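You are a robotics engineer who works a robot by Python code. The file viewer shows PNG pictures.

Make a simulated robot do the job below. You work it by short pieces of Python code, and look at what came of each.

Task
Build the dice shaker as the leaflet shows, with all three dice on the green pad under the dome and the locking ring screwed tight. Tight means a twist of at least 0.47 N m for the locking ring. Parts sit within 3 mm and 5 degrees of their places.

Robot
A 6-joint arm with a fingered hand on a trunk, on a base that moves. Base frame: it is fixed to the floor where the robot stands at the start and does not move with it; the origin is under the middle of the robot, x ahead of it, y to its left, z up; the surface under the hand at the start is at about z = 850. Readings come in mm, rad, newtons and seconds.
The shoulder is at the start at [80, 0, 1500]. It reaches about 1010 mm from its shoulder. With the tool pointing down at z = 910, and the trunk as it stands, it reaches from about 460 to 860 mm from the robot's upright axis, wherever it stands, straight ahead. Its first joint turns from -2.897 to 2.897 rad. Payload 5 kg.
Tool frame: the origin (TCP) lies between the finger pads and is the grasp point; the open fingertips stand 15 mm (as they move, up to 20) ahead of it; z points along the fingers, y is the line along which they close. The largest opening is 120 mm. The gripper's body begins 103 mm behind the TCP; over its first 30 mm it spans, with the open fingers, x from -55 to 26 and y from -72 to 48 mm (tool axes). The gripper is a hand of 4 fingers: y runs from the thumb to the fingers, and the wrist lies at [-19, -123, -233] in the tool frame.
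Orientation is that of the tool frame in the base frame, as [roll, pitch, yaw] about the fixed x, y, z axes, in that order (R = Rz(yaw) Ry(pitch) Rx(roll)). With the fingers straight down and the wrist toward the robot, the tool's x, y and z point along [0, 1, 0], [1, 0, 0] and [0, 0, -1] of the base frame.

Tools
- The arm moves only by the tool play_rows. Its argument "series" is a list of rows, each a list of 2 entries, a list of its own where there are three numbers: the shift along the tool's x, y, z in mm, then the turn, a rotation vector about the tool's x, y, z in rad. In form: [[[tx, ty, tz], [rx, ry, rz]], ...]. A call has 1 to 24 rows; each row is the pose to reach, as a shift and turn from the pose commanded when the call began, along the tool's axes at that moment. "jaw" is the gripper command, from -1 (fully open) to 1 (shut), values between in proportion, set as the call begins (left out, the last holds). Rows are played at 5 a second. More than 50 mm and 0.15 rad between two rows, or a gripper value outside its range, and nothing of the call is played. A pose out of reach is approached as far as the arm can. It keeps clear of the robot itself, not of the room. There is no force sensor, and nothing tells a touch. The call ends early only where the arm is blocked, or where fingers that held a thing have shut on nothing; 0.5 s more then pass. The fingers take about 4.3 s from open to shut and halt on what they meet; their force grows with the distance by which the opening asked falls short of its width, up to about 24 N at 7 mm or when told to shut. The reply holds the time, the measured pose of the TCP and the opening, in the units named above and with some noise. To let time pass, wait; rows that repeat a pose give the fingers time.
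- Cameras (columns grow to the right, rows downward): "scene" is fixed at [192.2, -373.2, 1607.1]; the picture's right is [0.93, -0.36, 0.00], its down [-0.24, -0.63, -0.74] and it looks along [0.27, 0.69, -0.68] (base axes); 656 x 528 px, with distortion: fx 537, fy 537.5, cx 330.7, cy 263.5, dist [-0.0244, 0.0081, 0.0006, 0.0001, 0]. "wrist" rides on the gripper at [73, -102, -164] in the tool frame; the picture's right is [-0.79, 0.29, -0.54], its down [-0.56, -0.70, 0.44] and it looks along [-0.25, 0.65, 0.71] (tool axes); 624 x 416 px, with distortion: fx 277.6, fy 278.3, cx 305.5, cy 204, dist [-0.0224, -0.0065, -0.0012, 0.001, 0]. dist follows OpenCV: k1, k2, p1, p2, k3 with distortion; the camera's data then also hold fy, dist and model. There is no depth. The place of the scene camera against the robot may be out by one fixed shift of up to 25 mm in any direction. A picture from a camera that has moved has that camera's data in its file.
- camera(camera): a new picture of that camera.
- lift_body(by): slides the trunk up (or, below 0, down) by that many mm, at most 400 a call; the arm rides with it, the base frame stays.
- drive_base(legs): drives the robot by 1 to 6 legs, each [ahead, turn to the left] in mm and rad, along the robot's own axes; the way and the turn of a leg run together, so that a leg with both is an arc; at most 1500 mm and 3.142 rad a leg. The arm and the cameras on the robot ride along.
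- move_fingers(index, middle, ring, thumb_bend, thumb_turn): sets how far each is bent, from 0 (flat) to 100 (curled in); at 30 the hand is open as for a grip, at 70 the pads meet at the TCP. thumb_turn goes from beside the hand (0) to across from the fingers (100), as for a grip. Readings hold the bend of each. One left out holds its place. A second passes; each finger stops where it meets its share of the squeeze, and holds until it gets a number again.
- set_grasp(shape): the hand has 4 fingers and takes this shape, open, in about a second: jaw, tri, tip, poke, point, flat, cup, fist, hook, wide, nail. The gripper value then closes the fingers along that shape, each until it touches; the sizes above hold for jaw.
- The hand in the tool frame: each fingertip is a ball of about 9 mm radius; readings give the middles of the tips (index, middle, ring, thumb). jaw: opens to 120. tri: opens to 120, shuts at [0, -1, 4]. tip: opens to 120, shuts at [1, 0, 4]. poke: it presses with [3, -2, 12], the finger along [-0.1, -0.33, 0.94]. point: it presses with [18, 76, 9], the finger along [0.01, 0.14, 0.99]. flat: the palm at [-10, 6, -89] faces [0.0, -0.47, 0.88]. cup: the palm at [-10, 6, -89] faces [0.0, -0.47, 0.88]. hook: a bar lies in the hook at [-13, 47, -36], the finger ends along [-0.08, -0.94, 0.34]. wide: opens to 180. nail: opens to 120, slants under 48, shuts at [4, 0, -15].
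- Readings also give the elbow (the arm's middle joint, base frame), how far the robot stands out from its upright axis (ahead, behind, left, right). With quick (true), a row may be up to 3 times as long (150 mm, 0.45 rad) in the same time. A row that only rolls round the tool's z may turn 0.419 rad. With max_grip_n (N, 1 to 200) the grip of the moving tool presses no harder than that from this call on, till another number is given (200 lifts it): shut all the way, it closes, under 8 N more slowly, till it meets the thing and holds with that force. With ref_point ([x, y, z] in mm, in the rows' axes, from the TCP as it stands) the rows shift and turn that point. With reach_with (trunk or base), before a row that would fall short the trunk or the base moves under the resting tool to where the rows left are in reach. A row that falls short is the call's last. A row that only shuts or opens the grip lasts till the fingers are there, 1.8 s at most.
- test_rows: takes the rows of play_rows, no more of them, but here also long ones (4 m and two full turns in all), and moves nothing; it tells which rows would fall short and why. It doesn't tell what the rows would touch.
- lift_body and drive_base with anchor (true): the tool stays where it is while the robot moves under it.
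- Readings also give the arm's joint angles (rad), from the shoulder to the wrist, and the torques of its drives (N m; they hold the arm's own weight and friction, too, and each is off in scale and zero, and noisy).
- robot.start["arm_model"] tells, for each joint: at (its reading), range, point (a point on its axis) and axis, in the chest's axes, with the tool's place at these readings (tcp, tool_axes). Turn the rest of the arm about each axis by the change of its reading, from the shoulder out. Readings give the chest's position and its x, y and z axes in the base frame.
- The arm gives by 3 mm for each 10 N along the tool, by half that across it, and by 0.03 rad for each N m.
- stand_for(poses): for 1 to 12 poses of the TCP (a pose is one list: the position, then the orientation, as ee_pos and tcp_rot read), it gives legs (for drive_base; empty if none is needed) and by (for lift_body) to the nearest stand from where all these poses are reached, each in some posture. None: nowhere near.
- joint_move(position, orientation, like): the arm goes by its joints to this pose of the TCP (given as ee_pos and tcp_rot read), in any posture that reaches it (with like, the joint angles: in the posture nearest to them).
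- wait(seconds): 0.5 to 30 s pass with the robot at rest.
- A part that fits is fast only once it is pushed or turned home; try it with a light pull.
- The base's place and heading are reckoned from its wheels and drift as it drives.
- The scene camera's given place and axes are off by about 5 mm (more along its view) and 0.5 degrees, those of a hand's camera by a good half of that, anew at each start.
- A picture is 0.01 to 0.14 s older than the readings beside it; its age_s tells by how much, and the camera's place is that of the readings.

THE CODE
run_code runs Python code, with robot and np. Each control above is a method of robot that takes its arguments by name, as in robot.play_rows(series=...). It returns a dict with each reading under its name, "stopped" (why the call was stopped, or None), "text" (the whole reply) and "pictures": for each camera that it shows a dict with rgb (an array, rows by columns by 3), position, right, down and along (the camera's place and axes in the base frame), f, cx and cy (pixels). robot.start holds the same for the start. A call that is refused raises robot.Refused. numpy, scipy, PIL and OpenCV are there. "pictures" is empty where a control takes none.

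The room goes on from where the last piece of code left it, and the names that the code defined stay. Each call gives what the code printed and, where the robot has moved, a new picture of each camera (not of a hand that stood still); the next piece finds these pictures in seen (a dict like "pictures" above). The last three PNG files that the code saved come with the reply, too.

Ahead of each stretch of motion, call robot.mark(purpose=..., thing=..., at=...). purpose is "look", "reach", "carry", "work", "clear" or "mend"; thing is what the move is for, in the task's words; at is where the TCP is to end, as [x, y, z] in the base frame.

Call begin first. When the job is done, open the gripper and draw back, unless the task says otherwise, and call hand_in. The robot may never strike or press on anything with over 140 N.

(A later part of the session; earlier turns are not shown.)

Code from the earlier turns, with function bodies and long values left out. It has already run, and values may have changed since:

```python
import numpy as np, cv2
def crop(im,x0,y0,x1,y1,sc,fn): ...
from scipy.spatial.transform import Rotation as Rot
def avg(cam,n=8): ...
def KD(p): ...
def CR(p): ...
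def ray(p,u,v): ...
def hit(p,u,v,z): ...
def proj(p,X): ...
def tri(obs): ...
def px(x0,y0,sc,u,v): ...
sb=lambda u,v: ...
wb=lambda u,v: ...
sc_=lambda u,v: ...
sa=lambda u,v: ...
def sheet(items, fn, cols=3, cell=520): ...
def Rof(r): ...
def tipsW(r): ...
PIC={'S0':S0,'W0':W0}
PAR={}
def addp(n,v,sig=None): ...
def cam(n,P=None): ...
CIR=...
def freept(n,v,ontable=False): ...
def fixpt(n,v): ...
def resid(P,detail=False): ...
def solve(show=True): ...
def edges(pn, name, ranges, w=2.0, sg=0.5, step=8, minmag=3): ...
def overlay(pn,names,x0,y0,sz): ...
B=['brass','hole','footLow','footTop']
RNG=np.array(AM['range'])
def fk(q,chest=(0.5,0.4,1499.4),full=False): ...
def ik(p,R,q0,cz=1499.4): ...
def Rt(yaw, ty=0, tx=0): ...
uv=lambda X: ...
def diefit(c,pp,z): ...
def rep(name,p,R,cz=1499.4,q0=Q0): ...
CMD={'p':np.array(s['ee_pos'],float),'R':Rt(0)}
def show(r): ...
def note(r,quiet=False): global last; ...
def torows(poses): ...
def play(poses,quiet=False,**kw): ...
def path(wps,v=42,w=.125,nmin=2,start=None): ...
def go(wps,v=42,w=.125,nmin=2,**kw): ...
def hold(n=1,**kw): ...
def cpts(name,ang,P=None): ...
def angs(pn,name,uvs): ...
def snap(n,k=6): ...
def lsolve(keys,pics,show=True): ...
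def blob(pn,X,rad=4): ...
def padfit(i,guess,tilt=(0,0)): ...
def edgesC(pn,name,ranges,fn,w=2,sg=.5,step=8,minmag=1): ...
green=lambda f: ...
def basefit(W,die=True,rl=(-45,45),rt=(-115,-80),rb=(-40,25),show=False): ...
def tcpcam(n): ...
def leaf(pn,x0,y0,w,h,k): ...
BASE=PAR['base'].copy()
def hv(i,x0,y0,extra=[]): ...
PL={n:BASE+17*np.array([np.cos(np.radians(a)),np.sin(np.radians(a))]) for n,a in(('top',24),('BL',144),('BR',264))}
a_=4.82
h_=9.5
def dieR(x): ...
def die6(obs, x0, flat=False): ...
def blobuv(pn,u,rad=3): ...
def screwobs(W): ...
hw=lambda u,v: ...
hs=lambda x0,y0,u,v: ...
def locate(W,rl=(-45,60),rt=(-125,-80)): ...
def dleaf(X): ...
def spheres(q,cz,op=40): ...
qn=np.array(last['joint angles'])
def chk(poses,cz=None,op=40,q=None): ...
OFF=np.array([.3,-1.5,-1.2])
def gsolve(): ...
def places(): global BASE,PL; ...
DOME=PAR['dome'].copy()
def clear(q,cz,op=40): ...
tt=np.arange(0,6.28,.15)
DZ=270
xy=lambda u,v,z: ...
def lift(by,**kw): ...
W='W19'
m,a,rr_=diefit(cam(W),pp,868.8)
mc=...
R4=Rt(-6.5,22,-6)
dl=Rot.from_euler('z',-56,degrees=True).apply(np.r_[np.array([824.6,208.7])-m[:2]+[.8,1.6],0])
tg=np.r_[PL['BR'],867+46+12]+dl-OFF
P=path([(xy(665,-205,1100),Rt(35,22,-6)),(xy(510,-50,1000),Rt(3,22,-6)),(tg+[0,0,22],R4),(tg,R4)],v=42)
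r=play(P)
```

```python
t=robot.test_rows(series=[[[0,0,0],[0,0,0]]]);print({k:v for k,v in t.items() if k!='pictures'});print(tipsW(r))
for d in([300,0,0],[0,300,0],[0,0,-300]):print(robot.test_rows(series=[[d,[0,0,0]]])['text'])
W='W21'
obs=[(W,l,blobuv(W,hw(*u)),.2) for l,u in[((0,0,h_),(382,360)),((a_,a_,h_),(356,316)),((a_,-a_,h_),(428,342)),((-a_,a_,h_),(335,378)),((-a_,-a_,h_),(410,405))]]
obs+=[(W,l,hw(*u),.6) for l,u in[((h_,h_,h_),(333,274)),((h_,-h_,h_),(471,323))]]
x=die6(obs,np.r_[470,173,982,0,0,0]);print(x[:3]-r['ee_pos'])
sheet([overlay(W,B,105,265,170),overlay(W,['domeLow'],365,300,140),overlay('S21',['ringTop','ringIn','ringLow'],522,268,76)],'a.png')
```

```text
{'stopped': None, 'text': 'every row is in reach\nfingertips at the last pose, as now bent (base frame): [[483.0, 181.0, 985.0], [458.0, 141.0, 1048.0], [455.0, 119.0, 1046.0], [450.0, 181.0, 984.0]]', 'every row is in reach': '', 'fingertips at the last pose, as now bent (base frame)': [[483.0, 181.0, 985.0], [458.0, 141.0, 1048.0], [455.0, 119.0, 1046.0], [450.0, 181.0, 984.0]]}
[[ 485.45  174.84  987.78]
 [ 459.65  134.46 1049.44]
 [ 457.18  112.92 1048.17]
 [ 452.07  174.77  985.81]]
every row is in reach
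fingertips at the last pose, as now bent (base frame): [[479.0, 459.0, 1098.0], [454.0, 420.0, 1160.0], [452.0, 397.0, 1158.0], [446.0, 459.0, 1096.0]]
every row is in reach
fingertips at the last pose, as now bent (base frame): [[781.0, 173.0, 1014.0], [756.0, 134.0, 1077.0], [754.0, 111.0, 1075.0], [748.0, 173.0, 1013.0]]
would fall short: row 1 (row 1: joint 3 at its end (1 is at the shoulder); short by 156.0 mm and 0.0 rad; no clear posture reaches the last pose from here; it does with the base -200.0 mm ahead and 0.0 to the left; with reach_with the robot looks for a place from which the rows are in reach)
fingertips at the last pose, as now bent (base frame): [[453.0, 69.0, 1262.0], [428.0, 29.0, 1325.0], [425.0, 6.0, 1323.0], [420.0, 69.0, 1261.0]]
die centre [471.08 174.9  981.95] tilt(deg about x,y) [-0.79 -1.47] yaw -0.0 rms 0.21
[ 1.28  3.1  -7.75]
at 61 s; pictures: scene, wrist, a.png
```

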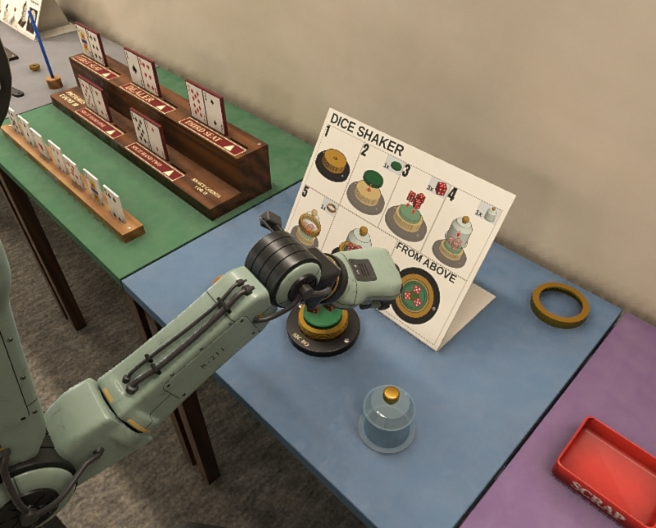

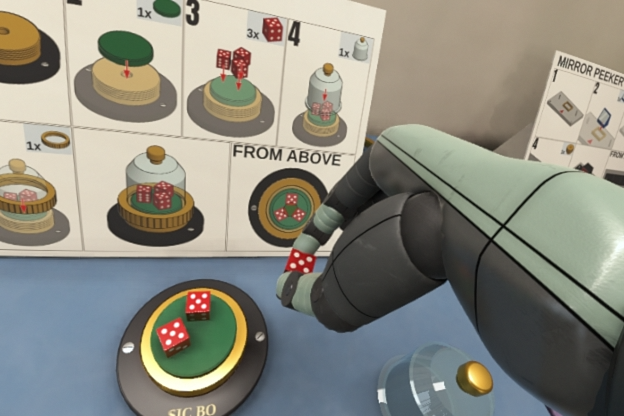

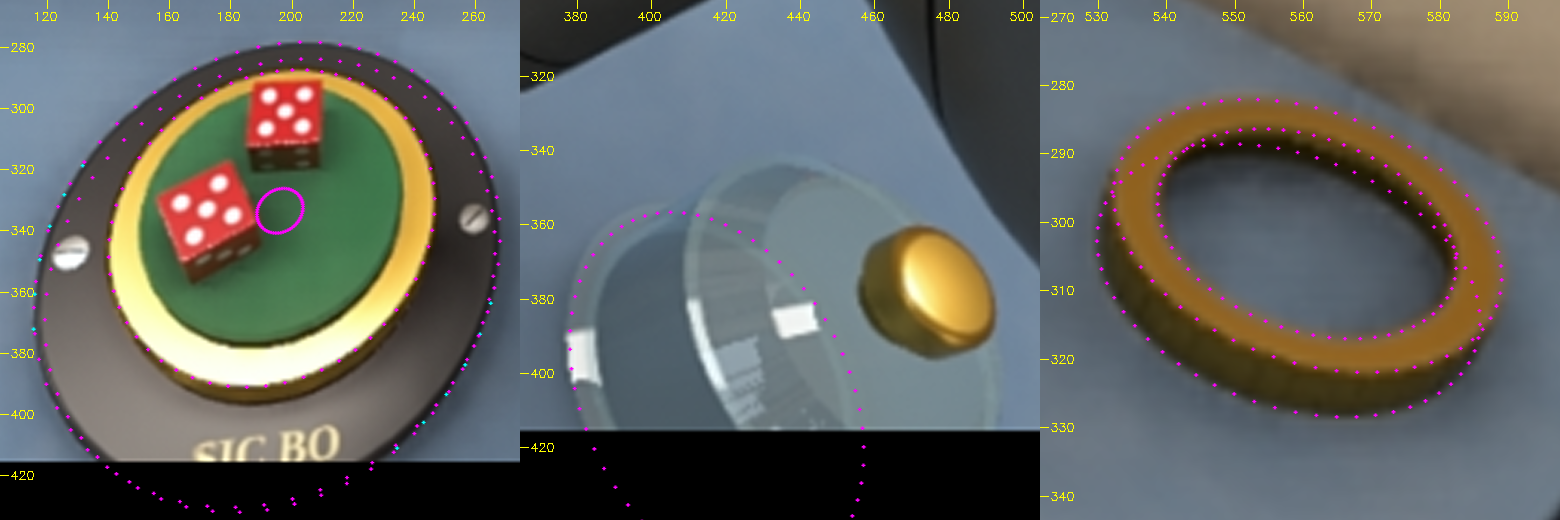

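```python
FK_='fingertips at the last pose, as now bent (base frame)'
def sync(n=14):
    rs=np.random.RandomState(0);F=np.array(last['fingertips']);X=[];Y=[]
    for i in range(n):
        d=rs.randn(3);d*=900/np.linalg.norm(d)
        for sg in(1,-1):
            t=robot.test_rows(series=[[(sg*d).tolist(),[0,0,0]]]);X.append(F+sg*d);Y.append(t[FK_])
    X=np.vstack(X);Y=np.vstack(Y);R=Rot.align_vectors(Y-Y.mean(0),X-X.mean(0))[0].as_matrix();p=Y.mean(0)-R@X.mean(0)
    print('cmd was',CMD['p'],'now',p,'rot change',(1000*Rot.from_matrix(R@CMD['R'].T).as_rotvec()).round(1),'vs meas',np.array(last['ee_pos'])-p,(1000*Rot.from_matrix(Rof(last)@R.T).as_rotvec()).round(1))
    CMD['p'],CMD['R']=p,R
import time;t0=time.time();sync(3);print(time.time()-t0)
dloc=Rof(r).T@(x[:3]-r['ee_pos']);dRl=Rof(r).T@dieR(x);print(dloc)
for ty,tx in[(22,-4.5),(22,-2),(22,0),(22,2),(19,-2),(25,-2)]:
  for z in(905.5,920):
    R_=Rt(-5.5,ty,tx);p=np.r_[PL['BR'],z]-R_@dloc
    print(ty,tx,z,[ik(p,R_,qn,cz)[0][[0,1,3]] for cz in(1498,1430,1380)],robot.test_rows(series=torows([(p,R_)]))['text'].split('\n')[0])
```

```text
cmd was [431.05 222.2  926.2 ] now [467.48 177.96 987.61] rot change [ -0.2   0.1 126.6] vs meas [ 2.32 -6.16  2.09] [ 3.2 -1.8 -0.7]
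4.4967567920684814
[-0.06  0.42  8.43]
22 -4.5 905.5 [array([-0.58, -0.34,  2.06]), array([-0.58, -0.32,  2.24]), array([-0.58, -0.27,  2.36])] would fall short: row 1 (row 1: the arm would meet the robot's body; short by 94.0 mm and 0.105 rad; the last pose is in reach with the trunk moved by -150.0 mm; with reach_with the robot looks for a place from which the rows are in reach)
22 -4.5 920 [array([-0.58, -0.34,  2.1 ]), array([-0.58, -0.31,  2.28]), array([-0.58, -0.26,  2.4 ])] would fall short: row 1 (row 1: the arm would meet the robot's body; short by 83.0 mm and 0.105 rad; the last pose is in reach with the trunk moved by -100.0 mm; with reach_with the robot looks for a place from which the rows are in reach)
22 -2 905.5 [array([-0.55, -0.33,  2.06]), array([-0.55, -0.3 ,  2.24]), array([-0.55, -0.25,  2.36])] would fall short: row 1 (row 1: the arm would meet the robot's body; short by 94.0 mm and 0.105 rad; the last pose is in reach with the trunk moved by -100.0 mm; with reach_with the robot looks for a place from which the rows are in reach)
22 -2 920 [array([-0.55, -0.32,  2.1 ]), array([-0.55, -0.29,  2.28]), array([-0.55, -0.23,  2.39])] would fall short: row 1 (row 1: the arm would meet the robot's body; short by 83.0 mm and 0.105 rad; the last pose is in reach with the trunk moved by -100.0 mm; with reach_with the robot looks for a place from which the rows are in reach)
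22 0 905.5 [array([-0.53, -0.31,  2.06]), array([-0.53, -0.28,  2.24]), array([-0.53, -0.23,  2.36])] would fall short: row 1 (row 1: the arm would meet the robot's body; short by 93.0 mm and 0.105 rad; the last pose is in reach with the trunk moved by -100.0 mm; with reach_with the robot looks for a place from which the rows are in reach)
22 0 920 [array([-0.53, -0.31,  2.1 ]), array([-0.53, -0.27,  2.28]), array([-0.53, -0.21,  2.39])] would fall short: row 1 (row 1: the arm would meet the robot's body; short by 81.0 mm and 0.105 rad; the last pose is in reach with the trunk moved by -50.0 mm; with reach_with the robot looks for a place from which the rows are in reach)
22 2 905.5 [array([-0.5 , -0.29,  2.06]), array([-0.5 , -0.26,  2.24]), array([-0.5 , -0.21,  2.35])] would fall short: row 1 (row 1: the arm would meet the robot's body; short by 92.0 mm and 0.14 rad; the last pose is in reach with the trunk moved by -50.0 mm; with reach_with the robot looks for a place from which the rows are in reach)
22 2 920 [array([-0.5 , -0.29,  2.1 ]), array([-0.5 , -0.25,  2.27]), array([-0.5 , -0.19,  2.38])] would fall short: row 1 (row 1: the arm would meet the robot's body; short by 81.0 mm and 0.14 rad; the last pose is in reach with the trunk moved by -50.0 mm; with reach_with the robot looks for a place from which the rows are in reach)
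19 -2 905.5 [array([-0.59, -0.31,  2.06]), array([-0.59, -0.28,  2.24]), array([-0.59, -0.22,  2.36])] would fall short: row 1 (row 1: the arm would meet the robot's body; short by 94.0 mm and 0.105 rad; the last pose is in reach with the trunk moved by -50.0 mm; with reach_with the robot looks for a place from which the rows are in reach)
19 -2 920 [array([-0.59, -0.3 ,  2.1 ]), array([-0.59, -0.26,  2.28]), array([-0.59, -0.21,  2.39])] would fall short: row 1 (row 1: the arm would meet the robot's body; short by 83.0 mm and 0.105 rad; the last pose is in reach with the trunk moved by -50.0 mm; with reach_with the robot looks for a place from which the rows are in reach)
25 -2 905.5 [array([-0.52, -0.34,  2.06]), array([-0.52, -0.32,  2.24]), array([-0.52, -0.27,  2.36])] would fall short: row 1 (row 1: the arm would meet the robot's body; short by 94.0 mm and 0.105 rad; the last pose is in reach with the trunk moved by -150.0 mm; with reach_with the robot looks for a place from which the rows are in reach)
25 -2 920 [array([-0.52, -0.34,  2.1 ]), array([-0.52, -0.31,  2.28]), array([-0.52, -0.26,  2.39])] would fall short: row 1 (row 1: the arm would meet the robot's body; short by 83.0 mm and 0.105 rad; the last pose is in reach with the trunk moved by -100.0 mm; with reach_with the robot looks for a place from which the rows are in reach)
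at 61 s; pictures: scene, wrist
```

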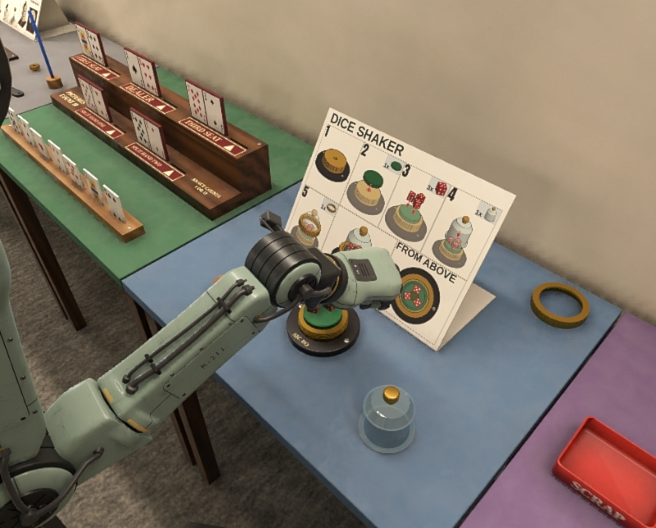

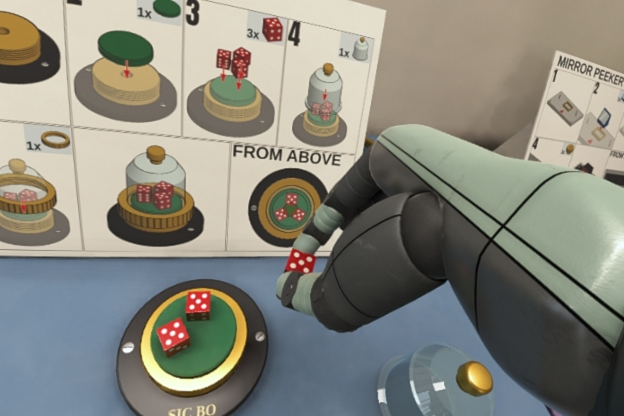

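```python
RNG[1,0]=-0.283
R4=Rt(-5.5,21.5,-3.5);pf=np.r_[PL['BR'],905.5]-R4@dloc
for cz in(1400,1390,1380):
    print(cz,'now',ik(CMD['p'],CMD['R'],qn,cz),'final',ik(pf,R4,qn,cz),'over',ik(pf+[0,0,32],R4,qn,cz))
for yaw in(0,24,45,60):
    print(yaw,'dome',ik(np.r_[DOME,945],Rt(yaw),qn,1388),ik(np.r_[DOME,1015],Rt(yaw),qn,1388),'over base',ik(np.r_[BASE,1020],Rt(yaw),qn,1388))
```

```text
1400 now (array([-0.3 , -0.17,  0.  ,  2.45,  0.07, -1.45,  0.47]), np.float64(4.1877132099641807e-13)) final (array([-0.58, -0.28,  0.  ,  2.32, -0.2 , -1.27,  0.8 ]), np.float64(5.945133599074175e-11)) over (array([-0.58, -0.25,  0.  ,  2.39, -0.19, -1.38,  0.77]), np.float64(1.3380950468191628e-13))
1390 now (array([-0.3 , -0.15,  0.  ,  2.46,  0.07, -1.49,  0.47]), np.float64(3.185245465753213e-13)) final (array([-0.58, -0.27,  0.  ,  2.34, -0.2 , -1.31,  0.79]), np.float64(7.911169437710951e-13)) over (array([-0.58, -0.23,  0.  ,  2.41, -0.19, -1.42,  0.77]), np.float64(5.450867559815021e-13))
1380 now (array([-0.3 , -0.13,  0.  ,  2.48,  0.07, -1.53,  0.47]), np.float64(6.968435670583149e-11)) final (array([-0.58, -0.26,  0.  ,  2.36, -0.19, -1.34,  0.78]), np.float64(3.417465589123231e-12)) over (array([-0.58, -0.22,  0.  ,  2.43, -0.19, -1.45,  0.76]), np.float64(3.696712160173887e-13))
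0 dome (array([ 0.04, -0.16,  0.  ,  2.46,  0.02, -1.66, -0.03]), np.float64(4.3697003501076683e-13)) (array([ 0.04,  0.01,  0.  ,  2.57,  0.03, -1.95, -0.02]), np.float64(4.973288240165698)) over base (array([-0.76,  0.15,  0.  ,  2.4 , -0.48, -2.01,  0.44]), np.float64(0.23152235036864707))
24 dome (array([ 0.21, -0.1 ,  0.  ,  2.41,  0.37, -1.75, -0.46]), np.float64(1.3314813859348332e-12)) (array([ 0.21,  0.05,  0.  ,  2.52,  0.4 , -1.99, -0.36]), np.float64(4.998914334557109e-13)) over base (array([-0.61,  0.12,  0.  ,  2.45, -0.12, -1.93,  0.11]), np.float64(2.8600821367202964e-13))
45 dome (array([ 0.29, -0.01,  0.  ,  2.31,  0.59, -1.9 , -0.77]), np.float64(9.373811906640868e-12)) (array([ 0.3 ,  0.07,  0.  ,  2.43,  0.66, -2.01, -0.64]), np.float64(14.194600593373739)) over base (array([-0.46,  0.14,  0.  ,  2.42,  0.21, -1.93, -0.19]), np.float64(4.658667820602422e-13))
60 dome (array([ 0.31,  0.06,  0.  ,  2.23,  0.71, -2.01, -0.96]), np.float64(1.241719540258006)) (array([ 0.34,  0.08,  0.  ,  2.37,  0.79, -2.01, -0.84]), np.float64(31.87878981270946)) over base (array([-0.38,  0.18,  0.  ,  2.36,  0.42, -1.97, -0.39]), np.float64(3.7737632649441134e-13))
at 61 s; pictures: none, as the robot has not moved
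```

```python
def show(r):
    R=Rof(r)
    print('t',r['t'],'stop',r['stopped'],'pos',r['ee_pos'],'dpos',np.array(r['ee_pos'])-CMD['p'],'drot(mrad)',(1000*Rot.from_matrix(R@CMD['R'].T).as_rotvec()).round(1),'w',r['grip_width'],'cz',r['chest position'][2])
    print('   bend',r['bend'],'tips',r['fingertips'],'tq',r['joint torques'])
    for l in r['text'].split('\n'):
        if 'reach' in l or 'short' in l: print('!!',l)
def test(P):
    t=robot.test_rows(series=torows(P))['text'].split('\n')[0];print(t);assert t.startswith('every row')
r=lift(-108,anchor=True);sync(3)
OFF=np.array([0,0,0.])
P=path([(pf+[12,-16,45],Rt(-4,21.5,-3.8)),(pf+[0,-1,26],R4),(pf+[0,-1,13],R4)],v=24);chk(P);test(P)
r=play(P)
snap('W22');snap('S22');locate('W22');hv(22,285,265,[np.r_[PL['BR'],928]])
```

```text
t 63.5 stop None pos [469.1, 173.0, 991.7] dpos [ 1.62 -4.96  4.09] drot(mrad) [5.2 0.  0.1] w 14.8 cz 1392.0
   bend [64.0, 99.0, 100.0, 64.0, 100.0] tips [[2.0, 15.4, 5.5], [-11.4, -3.8, -67.1], [-33.2, -5.9, -74.4], [1.1, -18.4, 3.1]] tq [0.1, 6.26, -0.8, 9.34, 0.07, 1.55, -0.09]
cmd was [467.48 177.96 987.61] now [469.43 172.45 991.09] rot change [-0.1 -0.3 -0. ] vs meas [-0.33  0.55  0.61] [5.3 0.3 0.1]
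rows 6 ikerr 0.0 {'upper': 494, 'fore': 351, 'wrist': 343, 'neck': 236, 'palm': 153, 'cam': 278, 'fing': 112, 'wall': 387, 'tab': 170, 'dome': 86} qmin [-0.57 -0.26  2.37 -0.19 -1.48  0.49] qmax [-0.32 -0.16  2.46  0.05 -1.34  0.78]
every row is in reach
t 65.1 stop None pos [433.9, 219.7, 924.5] dpos [ 2.17 -0.07 -1.83] drot(mrad) [-1.5 -3.1  3.9] w 13.5 cz 1392.0
   bend [64.0, 99.0, 100.0, 65.0, 100.0] tips [[2.0, 15.4, 5.5], [-11.4, -3.8, -67.1], [-33.2, -5.9, -74.4], [1.1, -18.5, 4.0]] tq [0.98, 4.02, -1.26, 10.73, -0.4, 1.31, -0.08]
eW22 [-0.038, 0.445, 0.529, -0.002, 0.001, -0.0] +- [0.589, 0.713, 0.596, 0.003, 0.002, 0.003]
{('W22', 'scL'): [-0.11, -0.32], ('W22', 'footLow'): [-0.11, 0.51, 10.0], ('W22', 'footTop'): [0.16, 0.08, 6.0]}
at 65 s; pictures: scene, wrist, a.png
```

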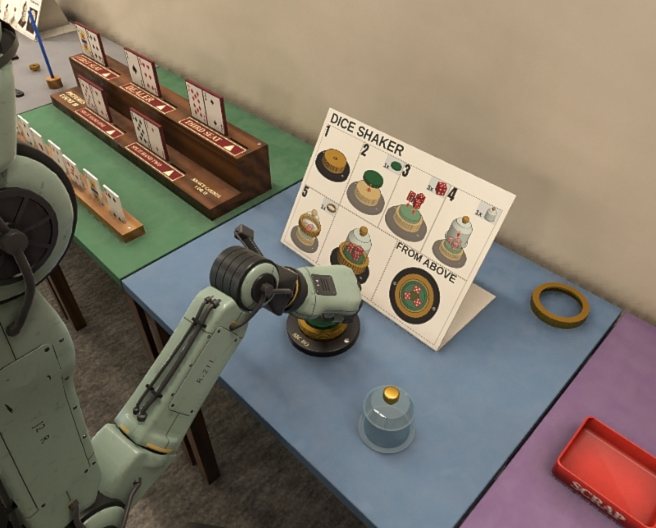

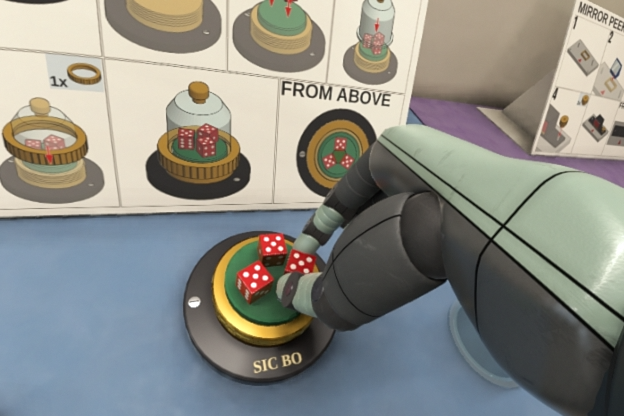

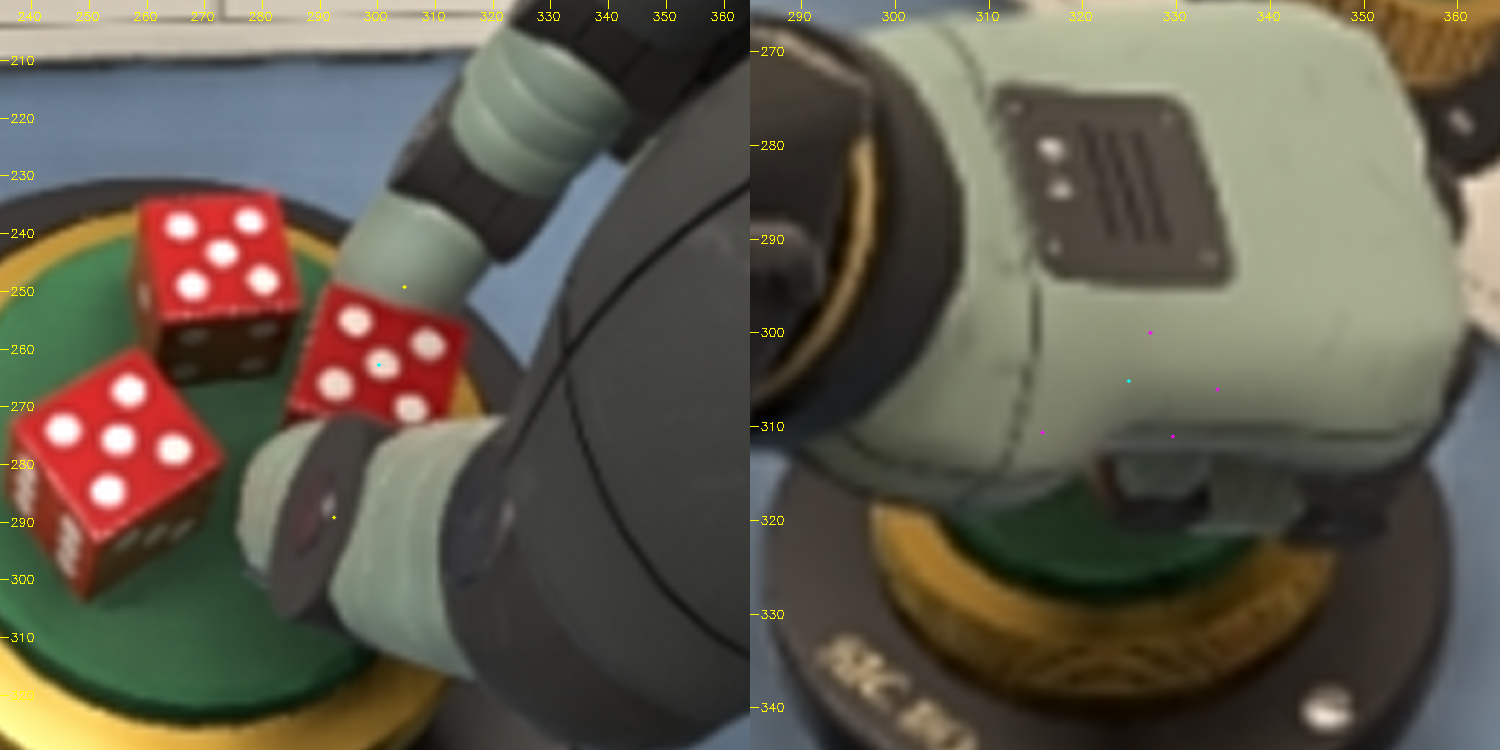

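```python
W='W22'
def dobs(W,us,sg=.2): return [(W,l,blobuv(W,hw(*u),3.6),sg) for l,u in zip([(0,0,h_),(a_,a_,h_),(a_,-a_,h_),(-a_,a_,h_),(-a_,-a_,h_)],us)]
o1=dobs(W,[(222,253),(181,226),(250,221),(192,286),(263,280)]);o2=dobs(W,[(118,440),(63,430),(129,391),(108,491),(174,449)]);o3=dobs(W,[(382,363),(355,321),(428,344),(336,384),(411,409)])
print(diefit(cam(W),[o[2] for o in o1],914.8),PL['top']);print(diefit(cam(W),[o[2] for o in o2],914.8),PL['BL'])
x=die6(o3,np.r_[PL['BR'],918,0,0,np.radians(-6)])
g=hit(cam('W20'),*blobuv('W20',hw(381,362),3.6),869.2);dist=np.linalg.norm(g-cam('W20')['position'])
top=cam(W)['position']+ray(cam(W),*o3[0][2])*dist;print('top by grasp distance',top,'target',PL['BR']);print(diefit(cam(W),[o[2] for o in o3],top[2]))
```

```text
(array([451.38, 246.37, 914.8 ]), np.float64(24.266306469649358), array([6.76, 6.71, 6.75, 6.84])) [450.25 247.5 ]
(array([420.97, 251.63, 914.8 ]), np.float64(50.879298862482976), array([6.81, 6.82, 6.83, 6.88])) [420.97 250.58]
die centre [433.29 223.2  918.09] tilt(deg about x,y) [0.13 0.48] yaw -3.1 rms 0.37
top by grasp distance [433.66 223.14 927.22] target [432.95 223.68]
(array([433.6 , 223.14, 927.22]), np.float64(86.88044362626646), array([6.71, 6.85, 6.76, 6.92]))
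at 65 s; pictures: none, as the robot has not moved
```

```python
Rz=lambda d:Rot.from_euler('z',d,degrees=True).as_matrix()
R5=Rz(-2.5)@CMD['R']
P=path([(CMD['p']+[-.5,.3,-6],R5),(CMD['p']+[-.5,.3,-12.0],R5)],v=5);test(P)
r=play(P)
r=hold(1,open=34)
snap('W23');snap('S23');locate('W23');hv(23,285,265,[np.r_[PL[k],914.8] for k in PL])
```

```text
every row is in reach
t 66.3 stop None pos [431.7, 221.8, 912.2] dpos [ 0.47  1.73 -2.13] drot(mrad) [ 0.3 -3.3  2.5] w 13.5 cz 1392.0
   bend [64.0, 99.0, 100.0, 65.0, 100.0] tips [[2.0, 15.4, 5.5], [-11.0, -4.6, -66.2], [-33.2, -5.9, -74.4], [0.7, -18.8, 4.4]] tq [0.93, 2.99, -0.56, 10.26, -0.59, 1.15, -0.04]
t 68.2 stop None pos [431.6, 221.7, 912.2] dpos [ 0.37  1.63 -2.13] drot(mrad) [ 0.6 -1.5  4.3] w 31.7 cz 1392.0
   bend [58.0, 93.0, 95.0, 59.0, 100.0] tips [[1.6, 26.1, 4.9], [-10.6, -5.5, -55.9], [-33.1, -7.1, -64.6], [0.6, -28.2, 4.5]] tq [0.94, 3.53, -0.84, 9.55, -0.67, 1.35, -0.09]
eW23 [-0.26, 0.765, -0.058, -0.004, -0.001, -0.0] +- [0.604, 0.941, 0.526, 0.004, 0.002, 0.003]
{('W23', 'scL'): [-0.18, 0.05], ('W23', 'footLow'): [-0.11, 0.42, 10.0], ('W23', 'footTop'): [0.1, 0.06, 6.0]}
at 68 s; pictures: scene, wrist, a.png
```

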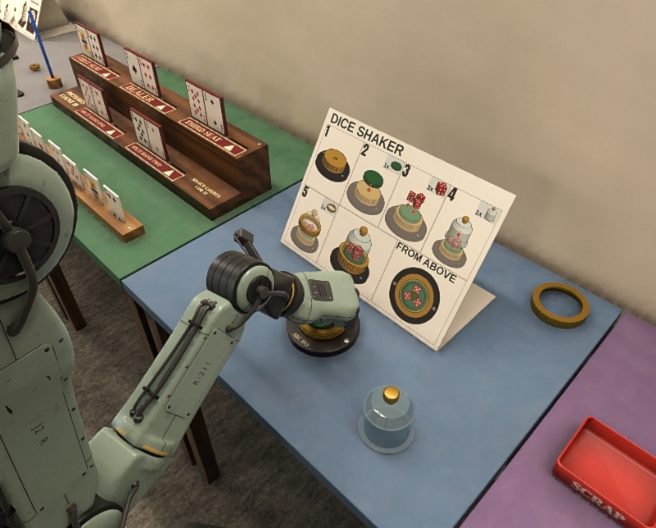

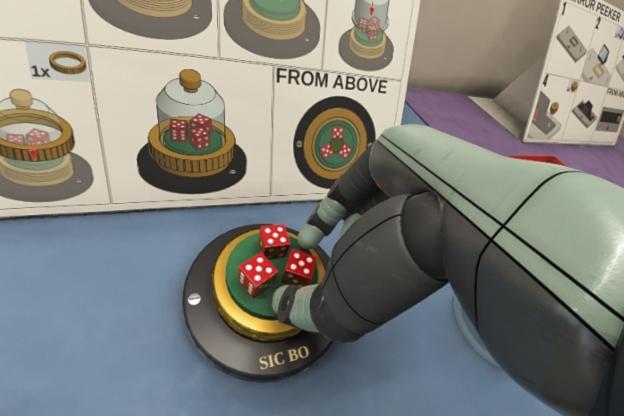

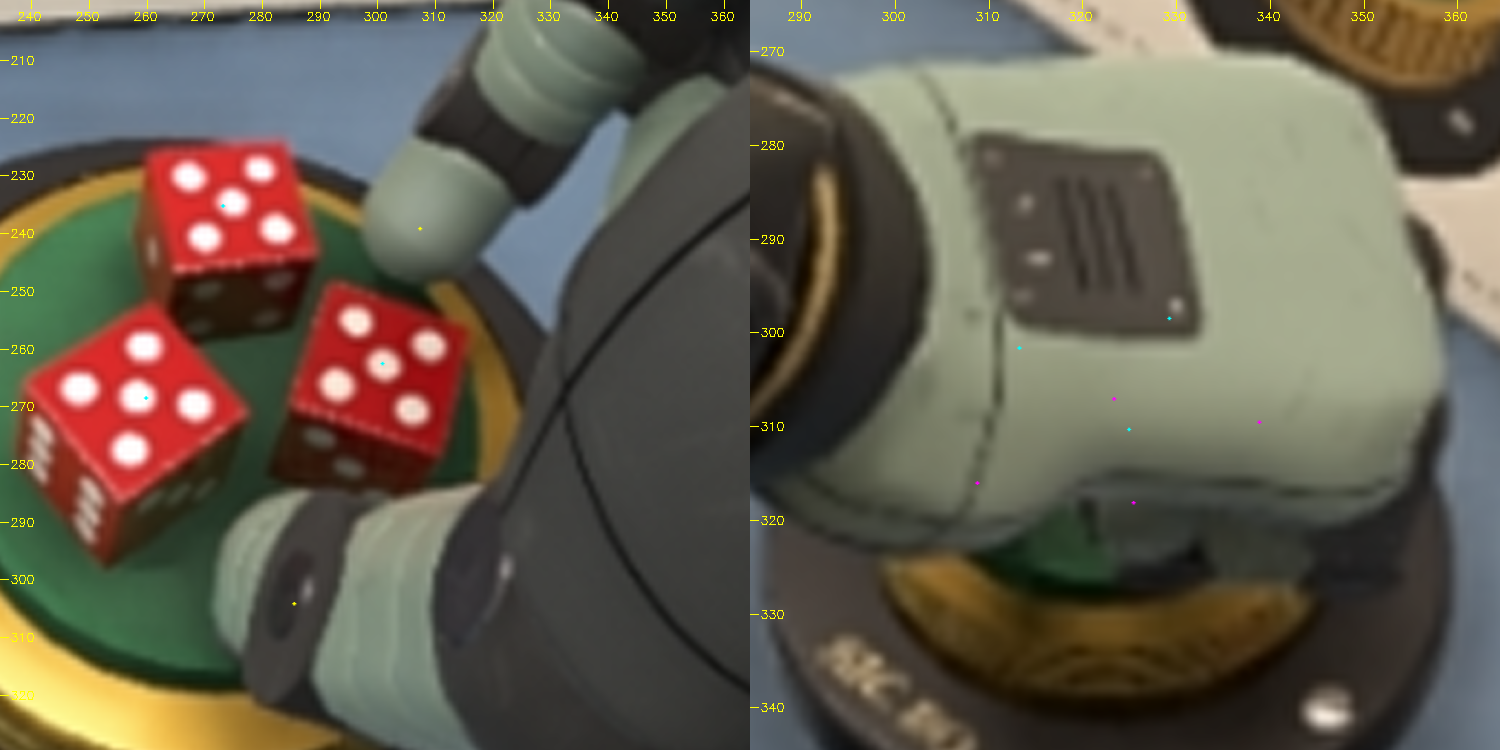

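```python
W='W23';o3=dobs(W,[(383,364),(356,321),(429,345),(337,385),(412,410)]);print(diefit(cam(W),[o[2] for o in o3],914.8),PL['BR'])
print(tri([(cam('S0'),391,392.1),(cam('W21'),*px(365,300,520/140,947-520,284))]))
addp('hK',97);addp('rK',12);addp('tK',12);addp('tDf',3,1.5);addp('hDs',57);addp('rDs',38);addp('hDt',75);addp('rDt',28)
CIR['knobTop']=lambda P:(P['dome'],P['zt']+P['hK'],P['rK']);CIR['knobLow']=lambda P:(P['dome'],P['zt']+P['hK']-P['tK'],P['rK'])
CIR['flTop']=lambda P:(P['dome'],P['zt']+P['tDf'],P['rDf']);CIR['shoulder']=lambda P:(P['dome'],P['zt']+P['hDs'],P['rDs']);CIR['dTop']=lambda P:(P['dome'],P['zt']+P['hDt'],P['rDt'])
DM=['knobTop','knobLow','flTop','domeLow','shoulder','dTop']
sheet([overlay('S0',DM,345,375,86),overlay('W21',DM,365,310,135),overlay('W15',DM,-80,50,230),overlay('W22',DM,430,290,110)],'a.png',2,700)
```

```text
(array([432.79, 223.5 , 914.8 ]), np.float64(84.20328263348509), array([6.72, 6.83, 6.74, 6.75])) [432.95 223.68]
(array([454.76,  11.75, 948.07]), [array([ 0.03, -0.02]), array([-0.  ,  0.07])])
at 68 s; pictures: a.png
```

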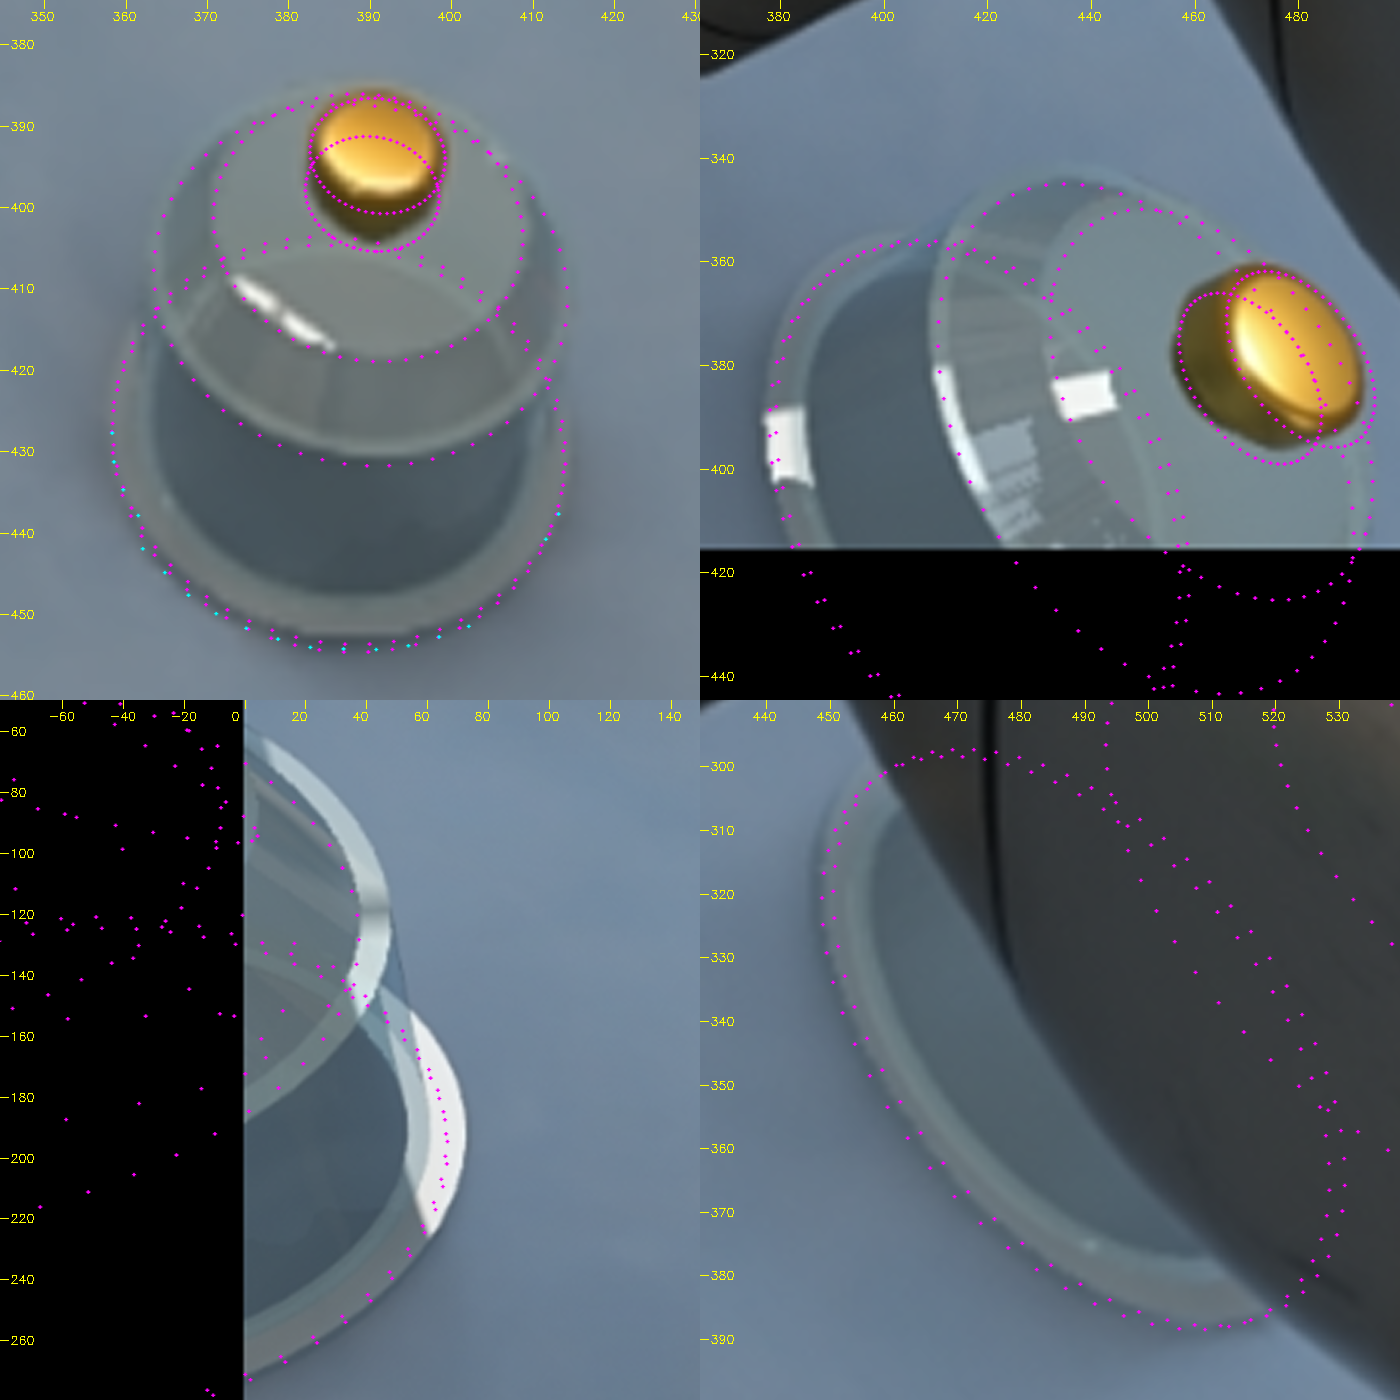

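```python
PAR['dome'][:]=[454.8,11.8];PAR['hK'][:]=98.3;KN=PAR['dome'].copy();DOME=None
p0=CMD['p'].copy();OFF=np.array([.5,0,-1.5]);Rd=Rt(20)
tg=np.r_[KN,972]-Rd@[.7,-.9,0]-OFF
P=path([(p0+[0,-3,28],None),(p0+[10,-65,70],Rt(2,14,-2)),(tg+[-2,32,18],Rt(18,1.5,0)),(tg,Rd)],v=36);q=chk(P);test(P)
P2=path([(np.r_[KN,975],Rd),(np.r_[KN*.5+BASE*.5+[10,0],1012],Rt(24)),(np.r_[BASE+[3,-30],1018],Rt(26)),(np.r_[BASE,1015],Rt(26))],start=(np.r_[KN,946],Rd));chk(P2,q=q)
robot.mark(purpose='reach',thing='dome',at=[*KN.tolist(),946])
r=play(P,open=46)
snap('W24');snap('S24');hv(24,350,340,[cpts('knobTop',tt)])
```

```text
rows 9 ikerr 0.0 {'upper': 451, 'fore': 353, 'wrist': 344, 'neck': 238, 'palm': 156, 'cam': 277, 'fing': 115, 'wall': 402, 'tab': 165} qmin [-0.6  -0.26  2.37 -0.24 -1.85 -0.36] qmax [ 0.18 -0.05  2.52  0.32 -1.36  0.84]
every row is in reach
rows 9 ikerr 0.0 {'upper': 396, 'fore': 340, 'wrist': 348, 'neck': 247, 'palm': 166, 'cam': 316, 'fing': 133, 'wall': 378, 'tab': 124} qmin [-0.59 -0.09  2.43 -0.09 -1.91 -0.38] qmax [ 0.18  0.1   2.51  0.31 -1.76  0.08]
t 70.5 stop None pos [454.6, 11.1, 970.5] dpos [-0.79 -0.35 -3.  ] drot(mrad) [ 1.8 -2.1  0.1] w 41.5 cz 1392.0
   bend [54.0, 93.0, 95.0, 55.0, 100.0] tips [[-0.2, 31.8, 4.5], [-10.5, -4.1, -55.2], [-33.1, -7.1, -64.6], [-0.2, -32.7, 4.1]] tq [0.14, 8.04, -0.55, 8.4, 0.21, 1.23, 0.02]
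at 70 s; pictures: scene, wrist, a.png
```

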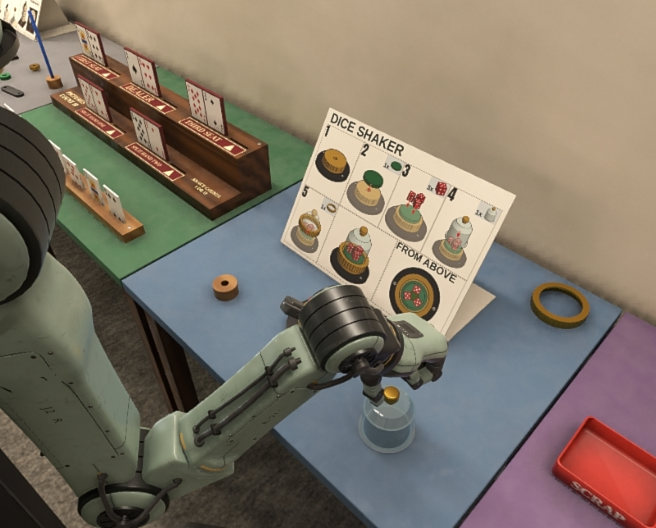

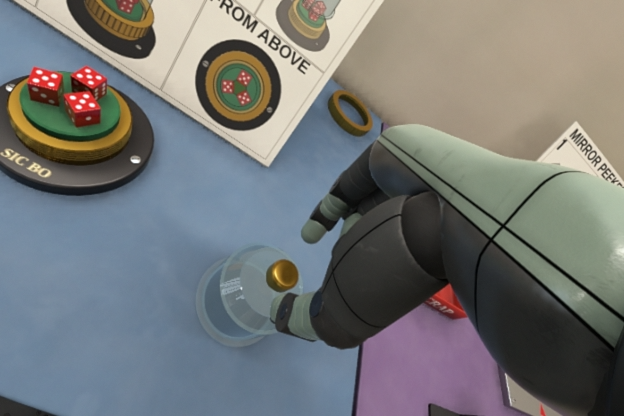

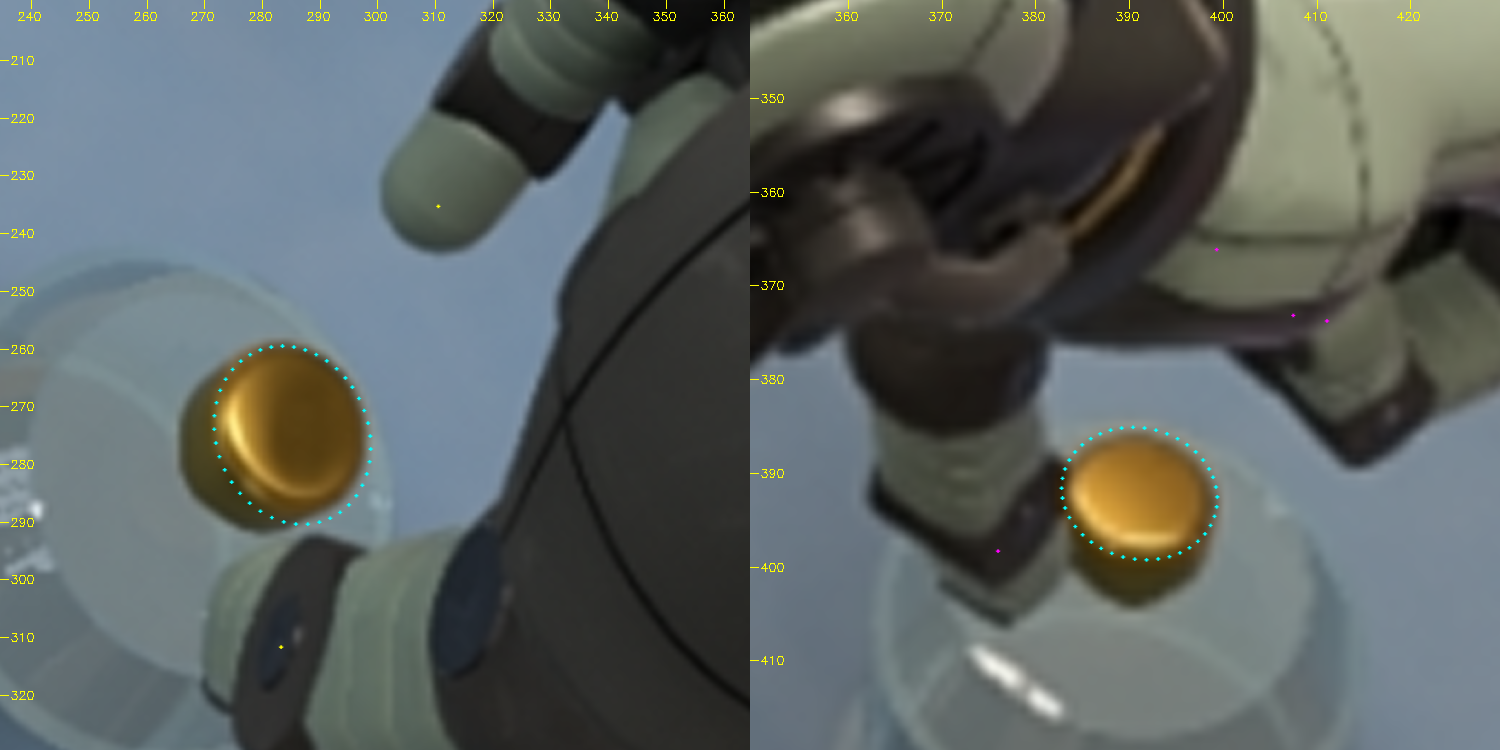

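```python
W='W24';g=cam(W)['position']+CR(cam(W))@(CR(cam('W12')).T@(np.array([449.55,247.74,914.09+3])-cam('W12')['position']));print('grasp point',g)
d=np.r_[KN,941.6]-(g+np.array([453.3,11.7,966.4]))/2;print(d)
r=go([(CMD['p']+d*[1,1,.5],None),(CMD['p']+d,None)],v=12,open=38)
r=hold(1,jaw=1,max_grip_n=14)
snap('W25');snap('S25')
def enh(pn,x0,y0,sz):
    f=PIC[pn]['flt'];sub=f[max(y0,0):y0+sz,max(x0,0):x0+sz];m=np.median(sub.reshape(-1,3),0)
    return np.clip((f-m)*3+128,0,255).astype(np.uint8)
def ovE(pn,names,x0,y0,sz): o=overlay(pn,names,x0,y0,sz);return (enh(pn,x0,y0,sz),)+o[1:]
sheet([ovE('W24',DM,185,230,130),ovE('W25',DM,195,215,130),ovE('S25',DM,345,375,86),ovE('S0',DM,345,375,86)],'a.png',2,750)
```

```text
grasp point [456.9   11.5  967.94]
[ -0.3    0.2  -25.57]
t 71.6 stop None pos [455.8, 11.5, 946.9] dpos [ 0.72 -0.15 -1.03] drot(mrad) [ 0.9 -2.4  0.1] w 35.7 cz 1392.0
   bend [56.0, 93.0, 95.0, 58.0, 100.0] tips [[0.0, 28.0, 4.5], [-10.4, -5.2, -55.8], [-33.1, -7.1, -64.6], [0.2, -29.3, 3.1]] tq [0.17, 6.48, -1.52, 9.34, 0.28, 0.95, 0.04]
t 73.1 stop None pos [455.7, 11.6, 946.8] dpos [ 0.62 -0.05 -1.13] drot(mrad) [ 0.9 -2.4  0.1] w 17.7 cz 1392.0
   bend [65.0, 97.0, 98.0, 63.0, 100.0] tips [[2.4, 16.6, 4.9], [-11.1, -3.8, -63.1], [-32.9, -8.3, -71.4], [0.4, -20.9, 3.7]] tq [0.42, 6.05, -1.27, 9.58, 0.48, 1.26, 0.04]
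at 73 s; pictures: scene, wrist, a.png
```

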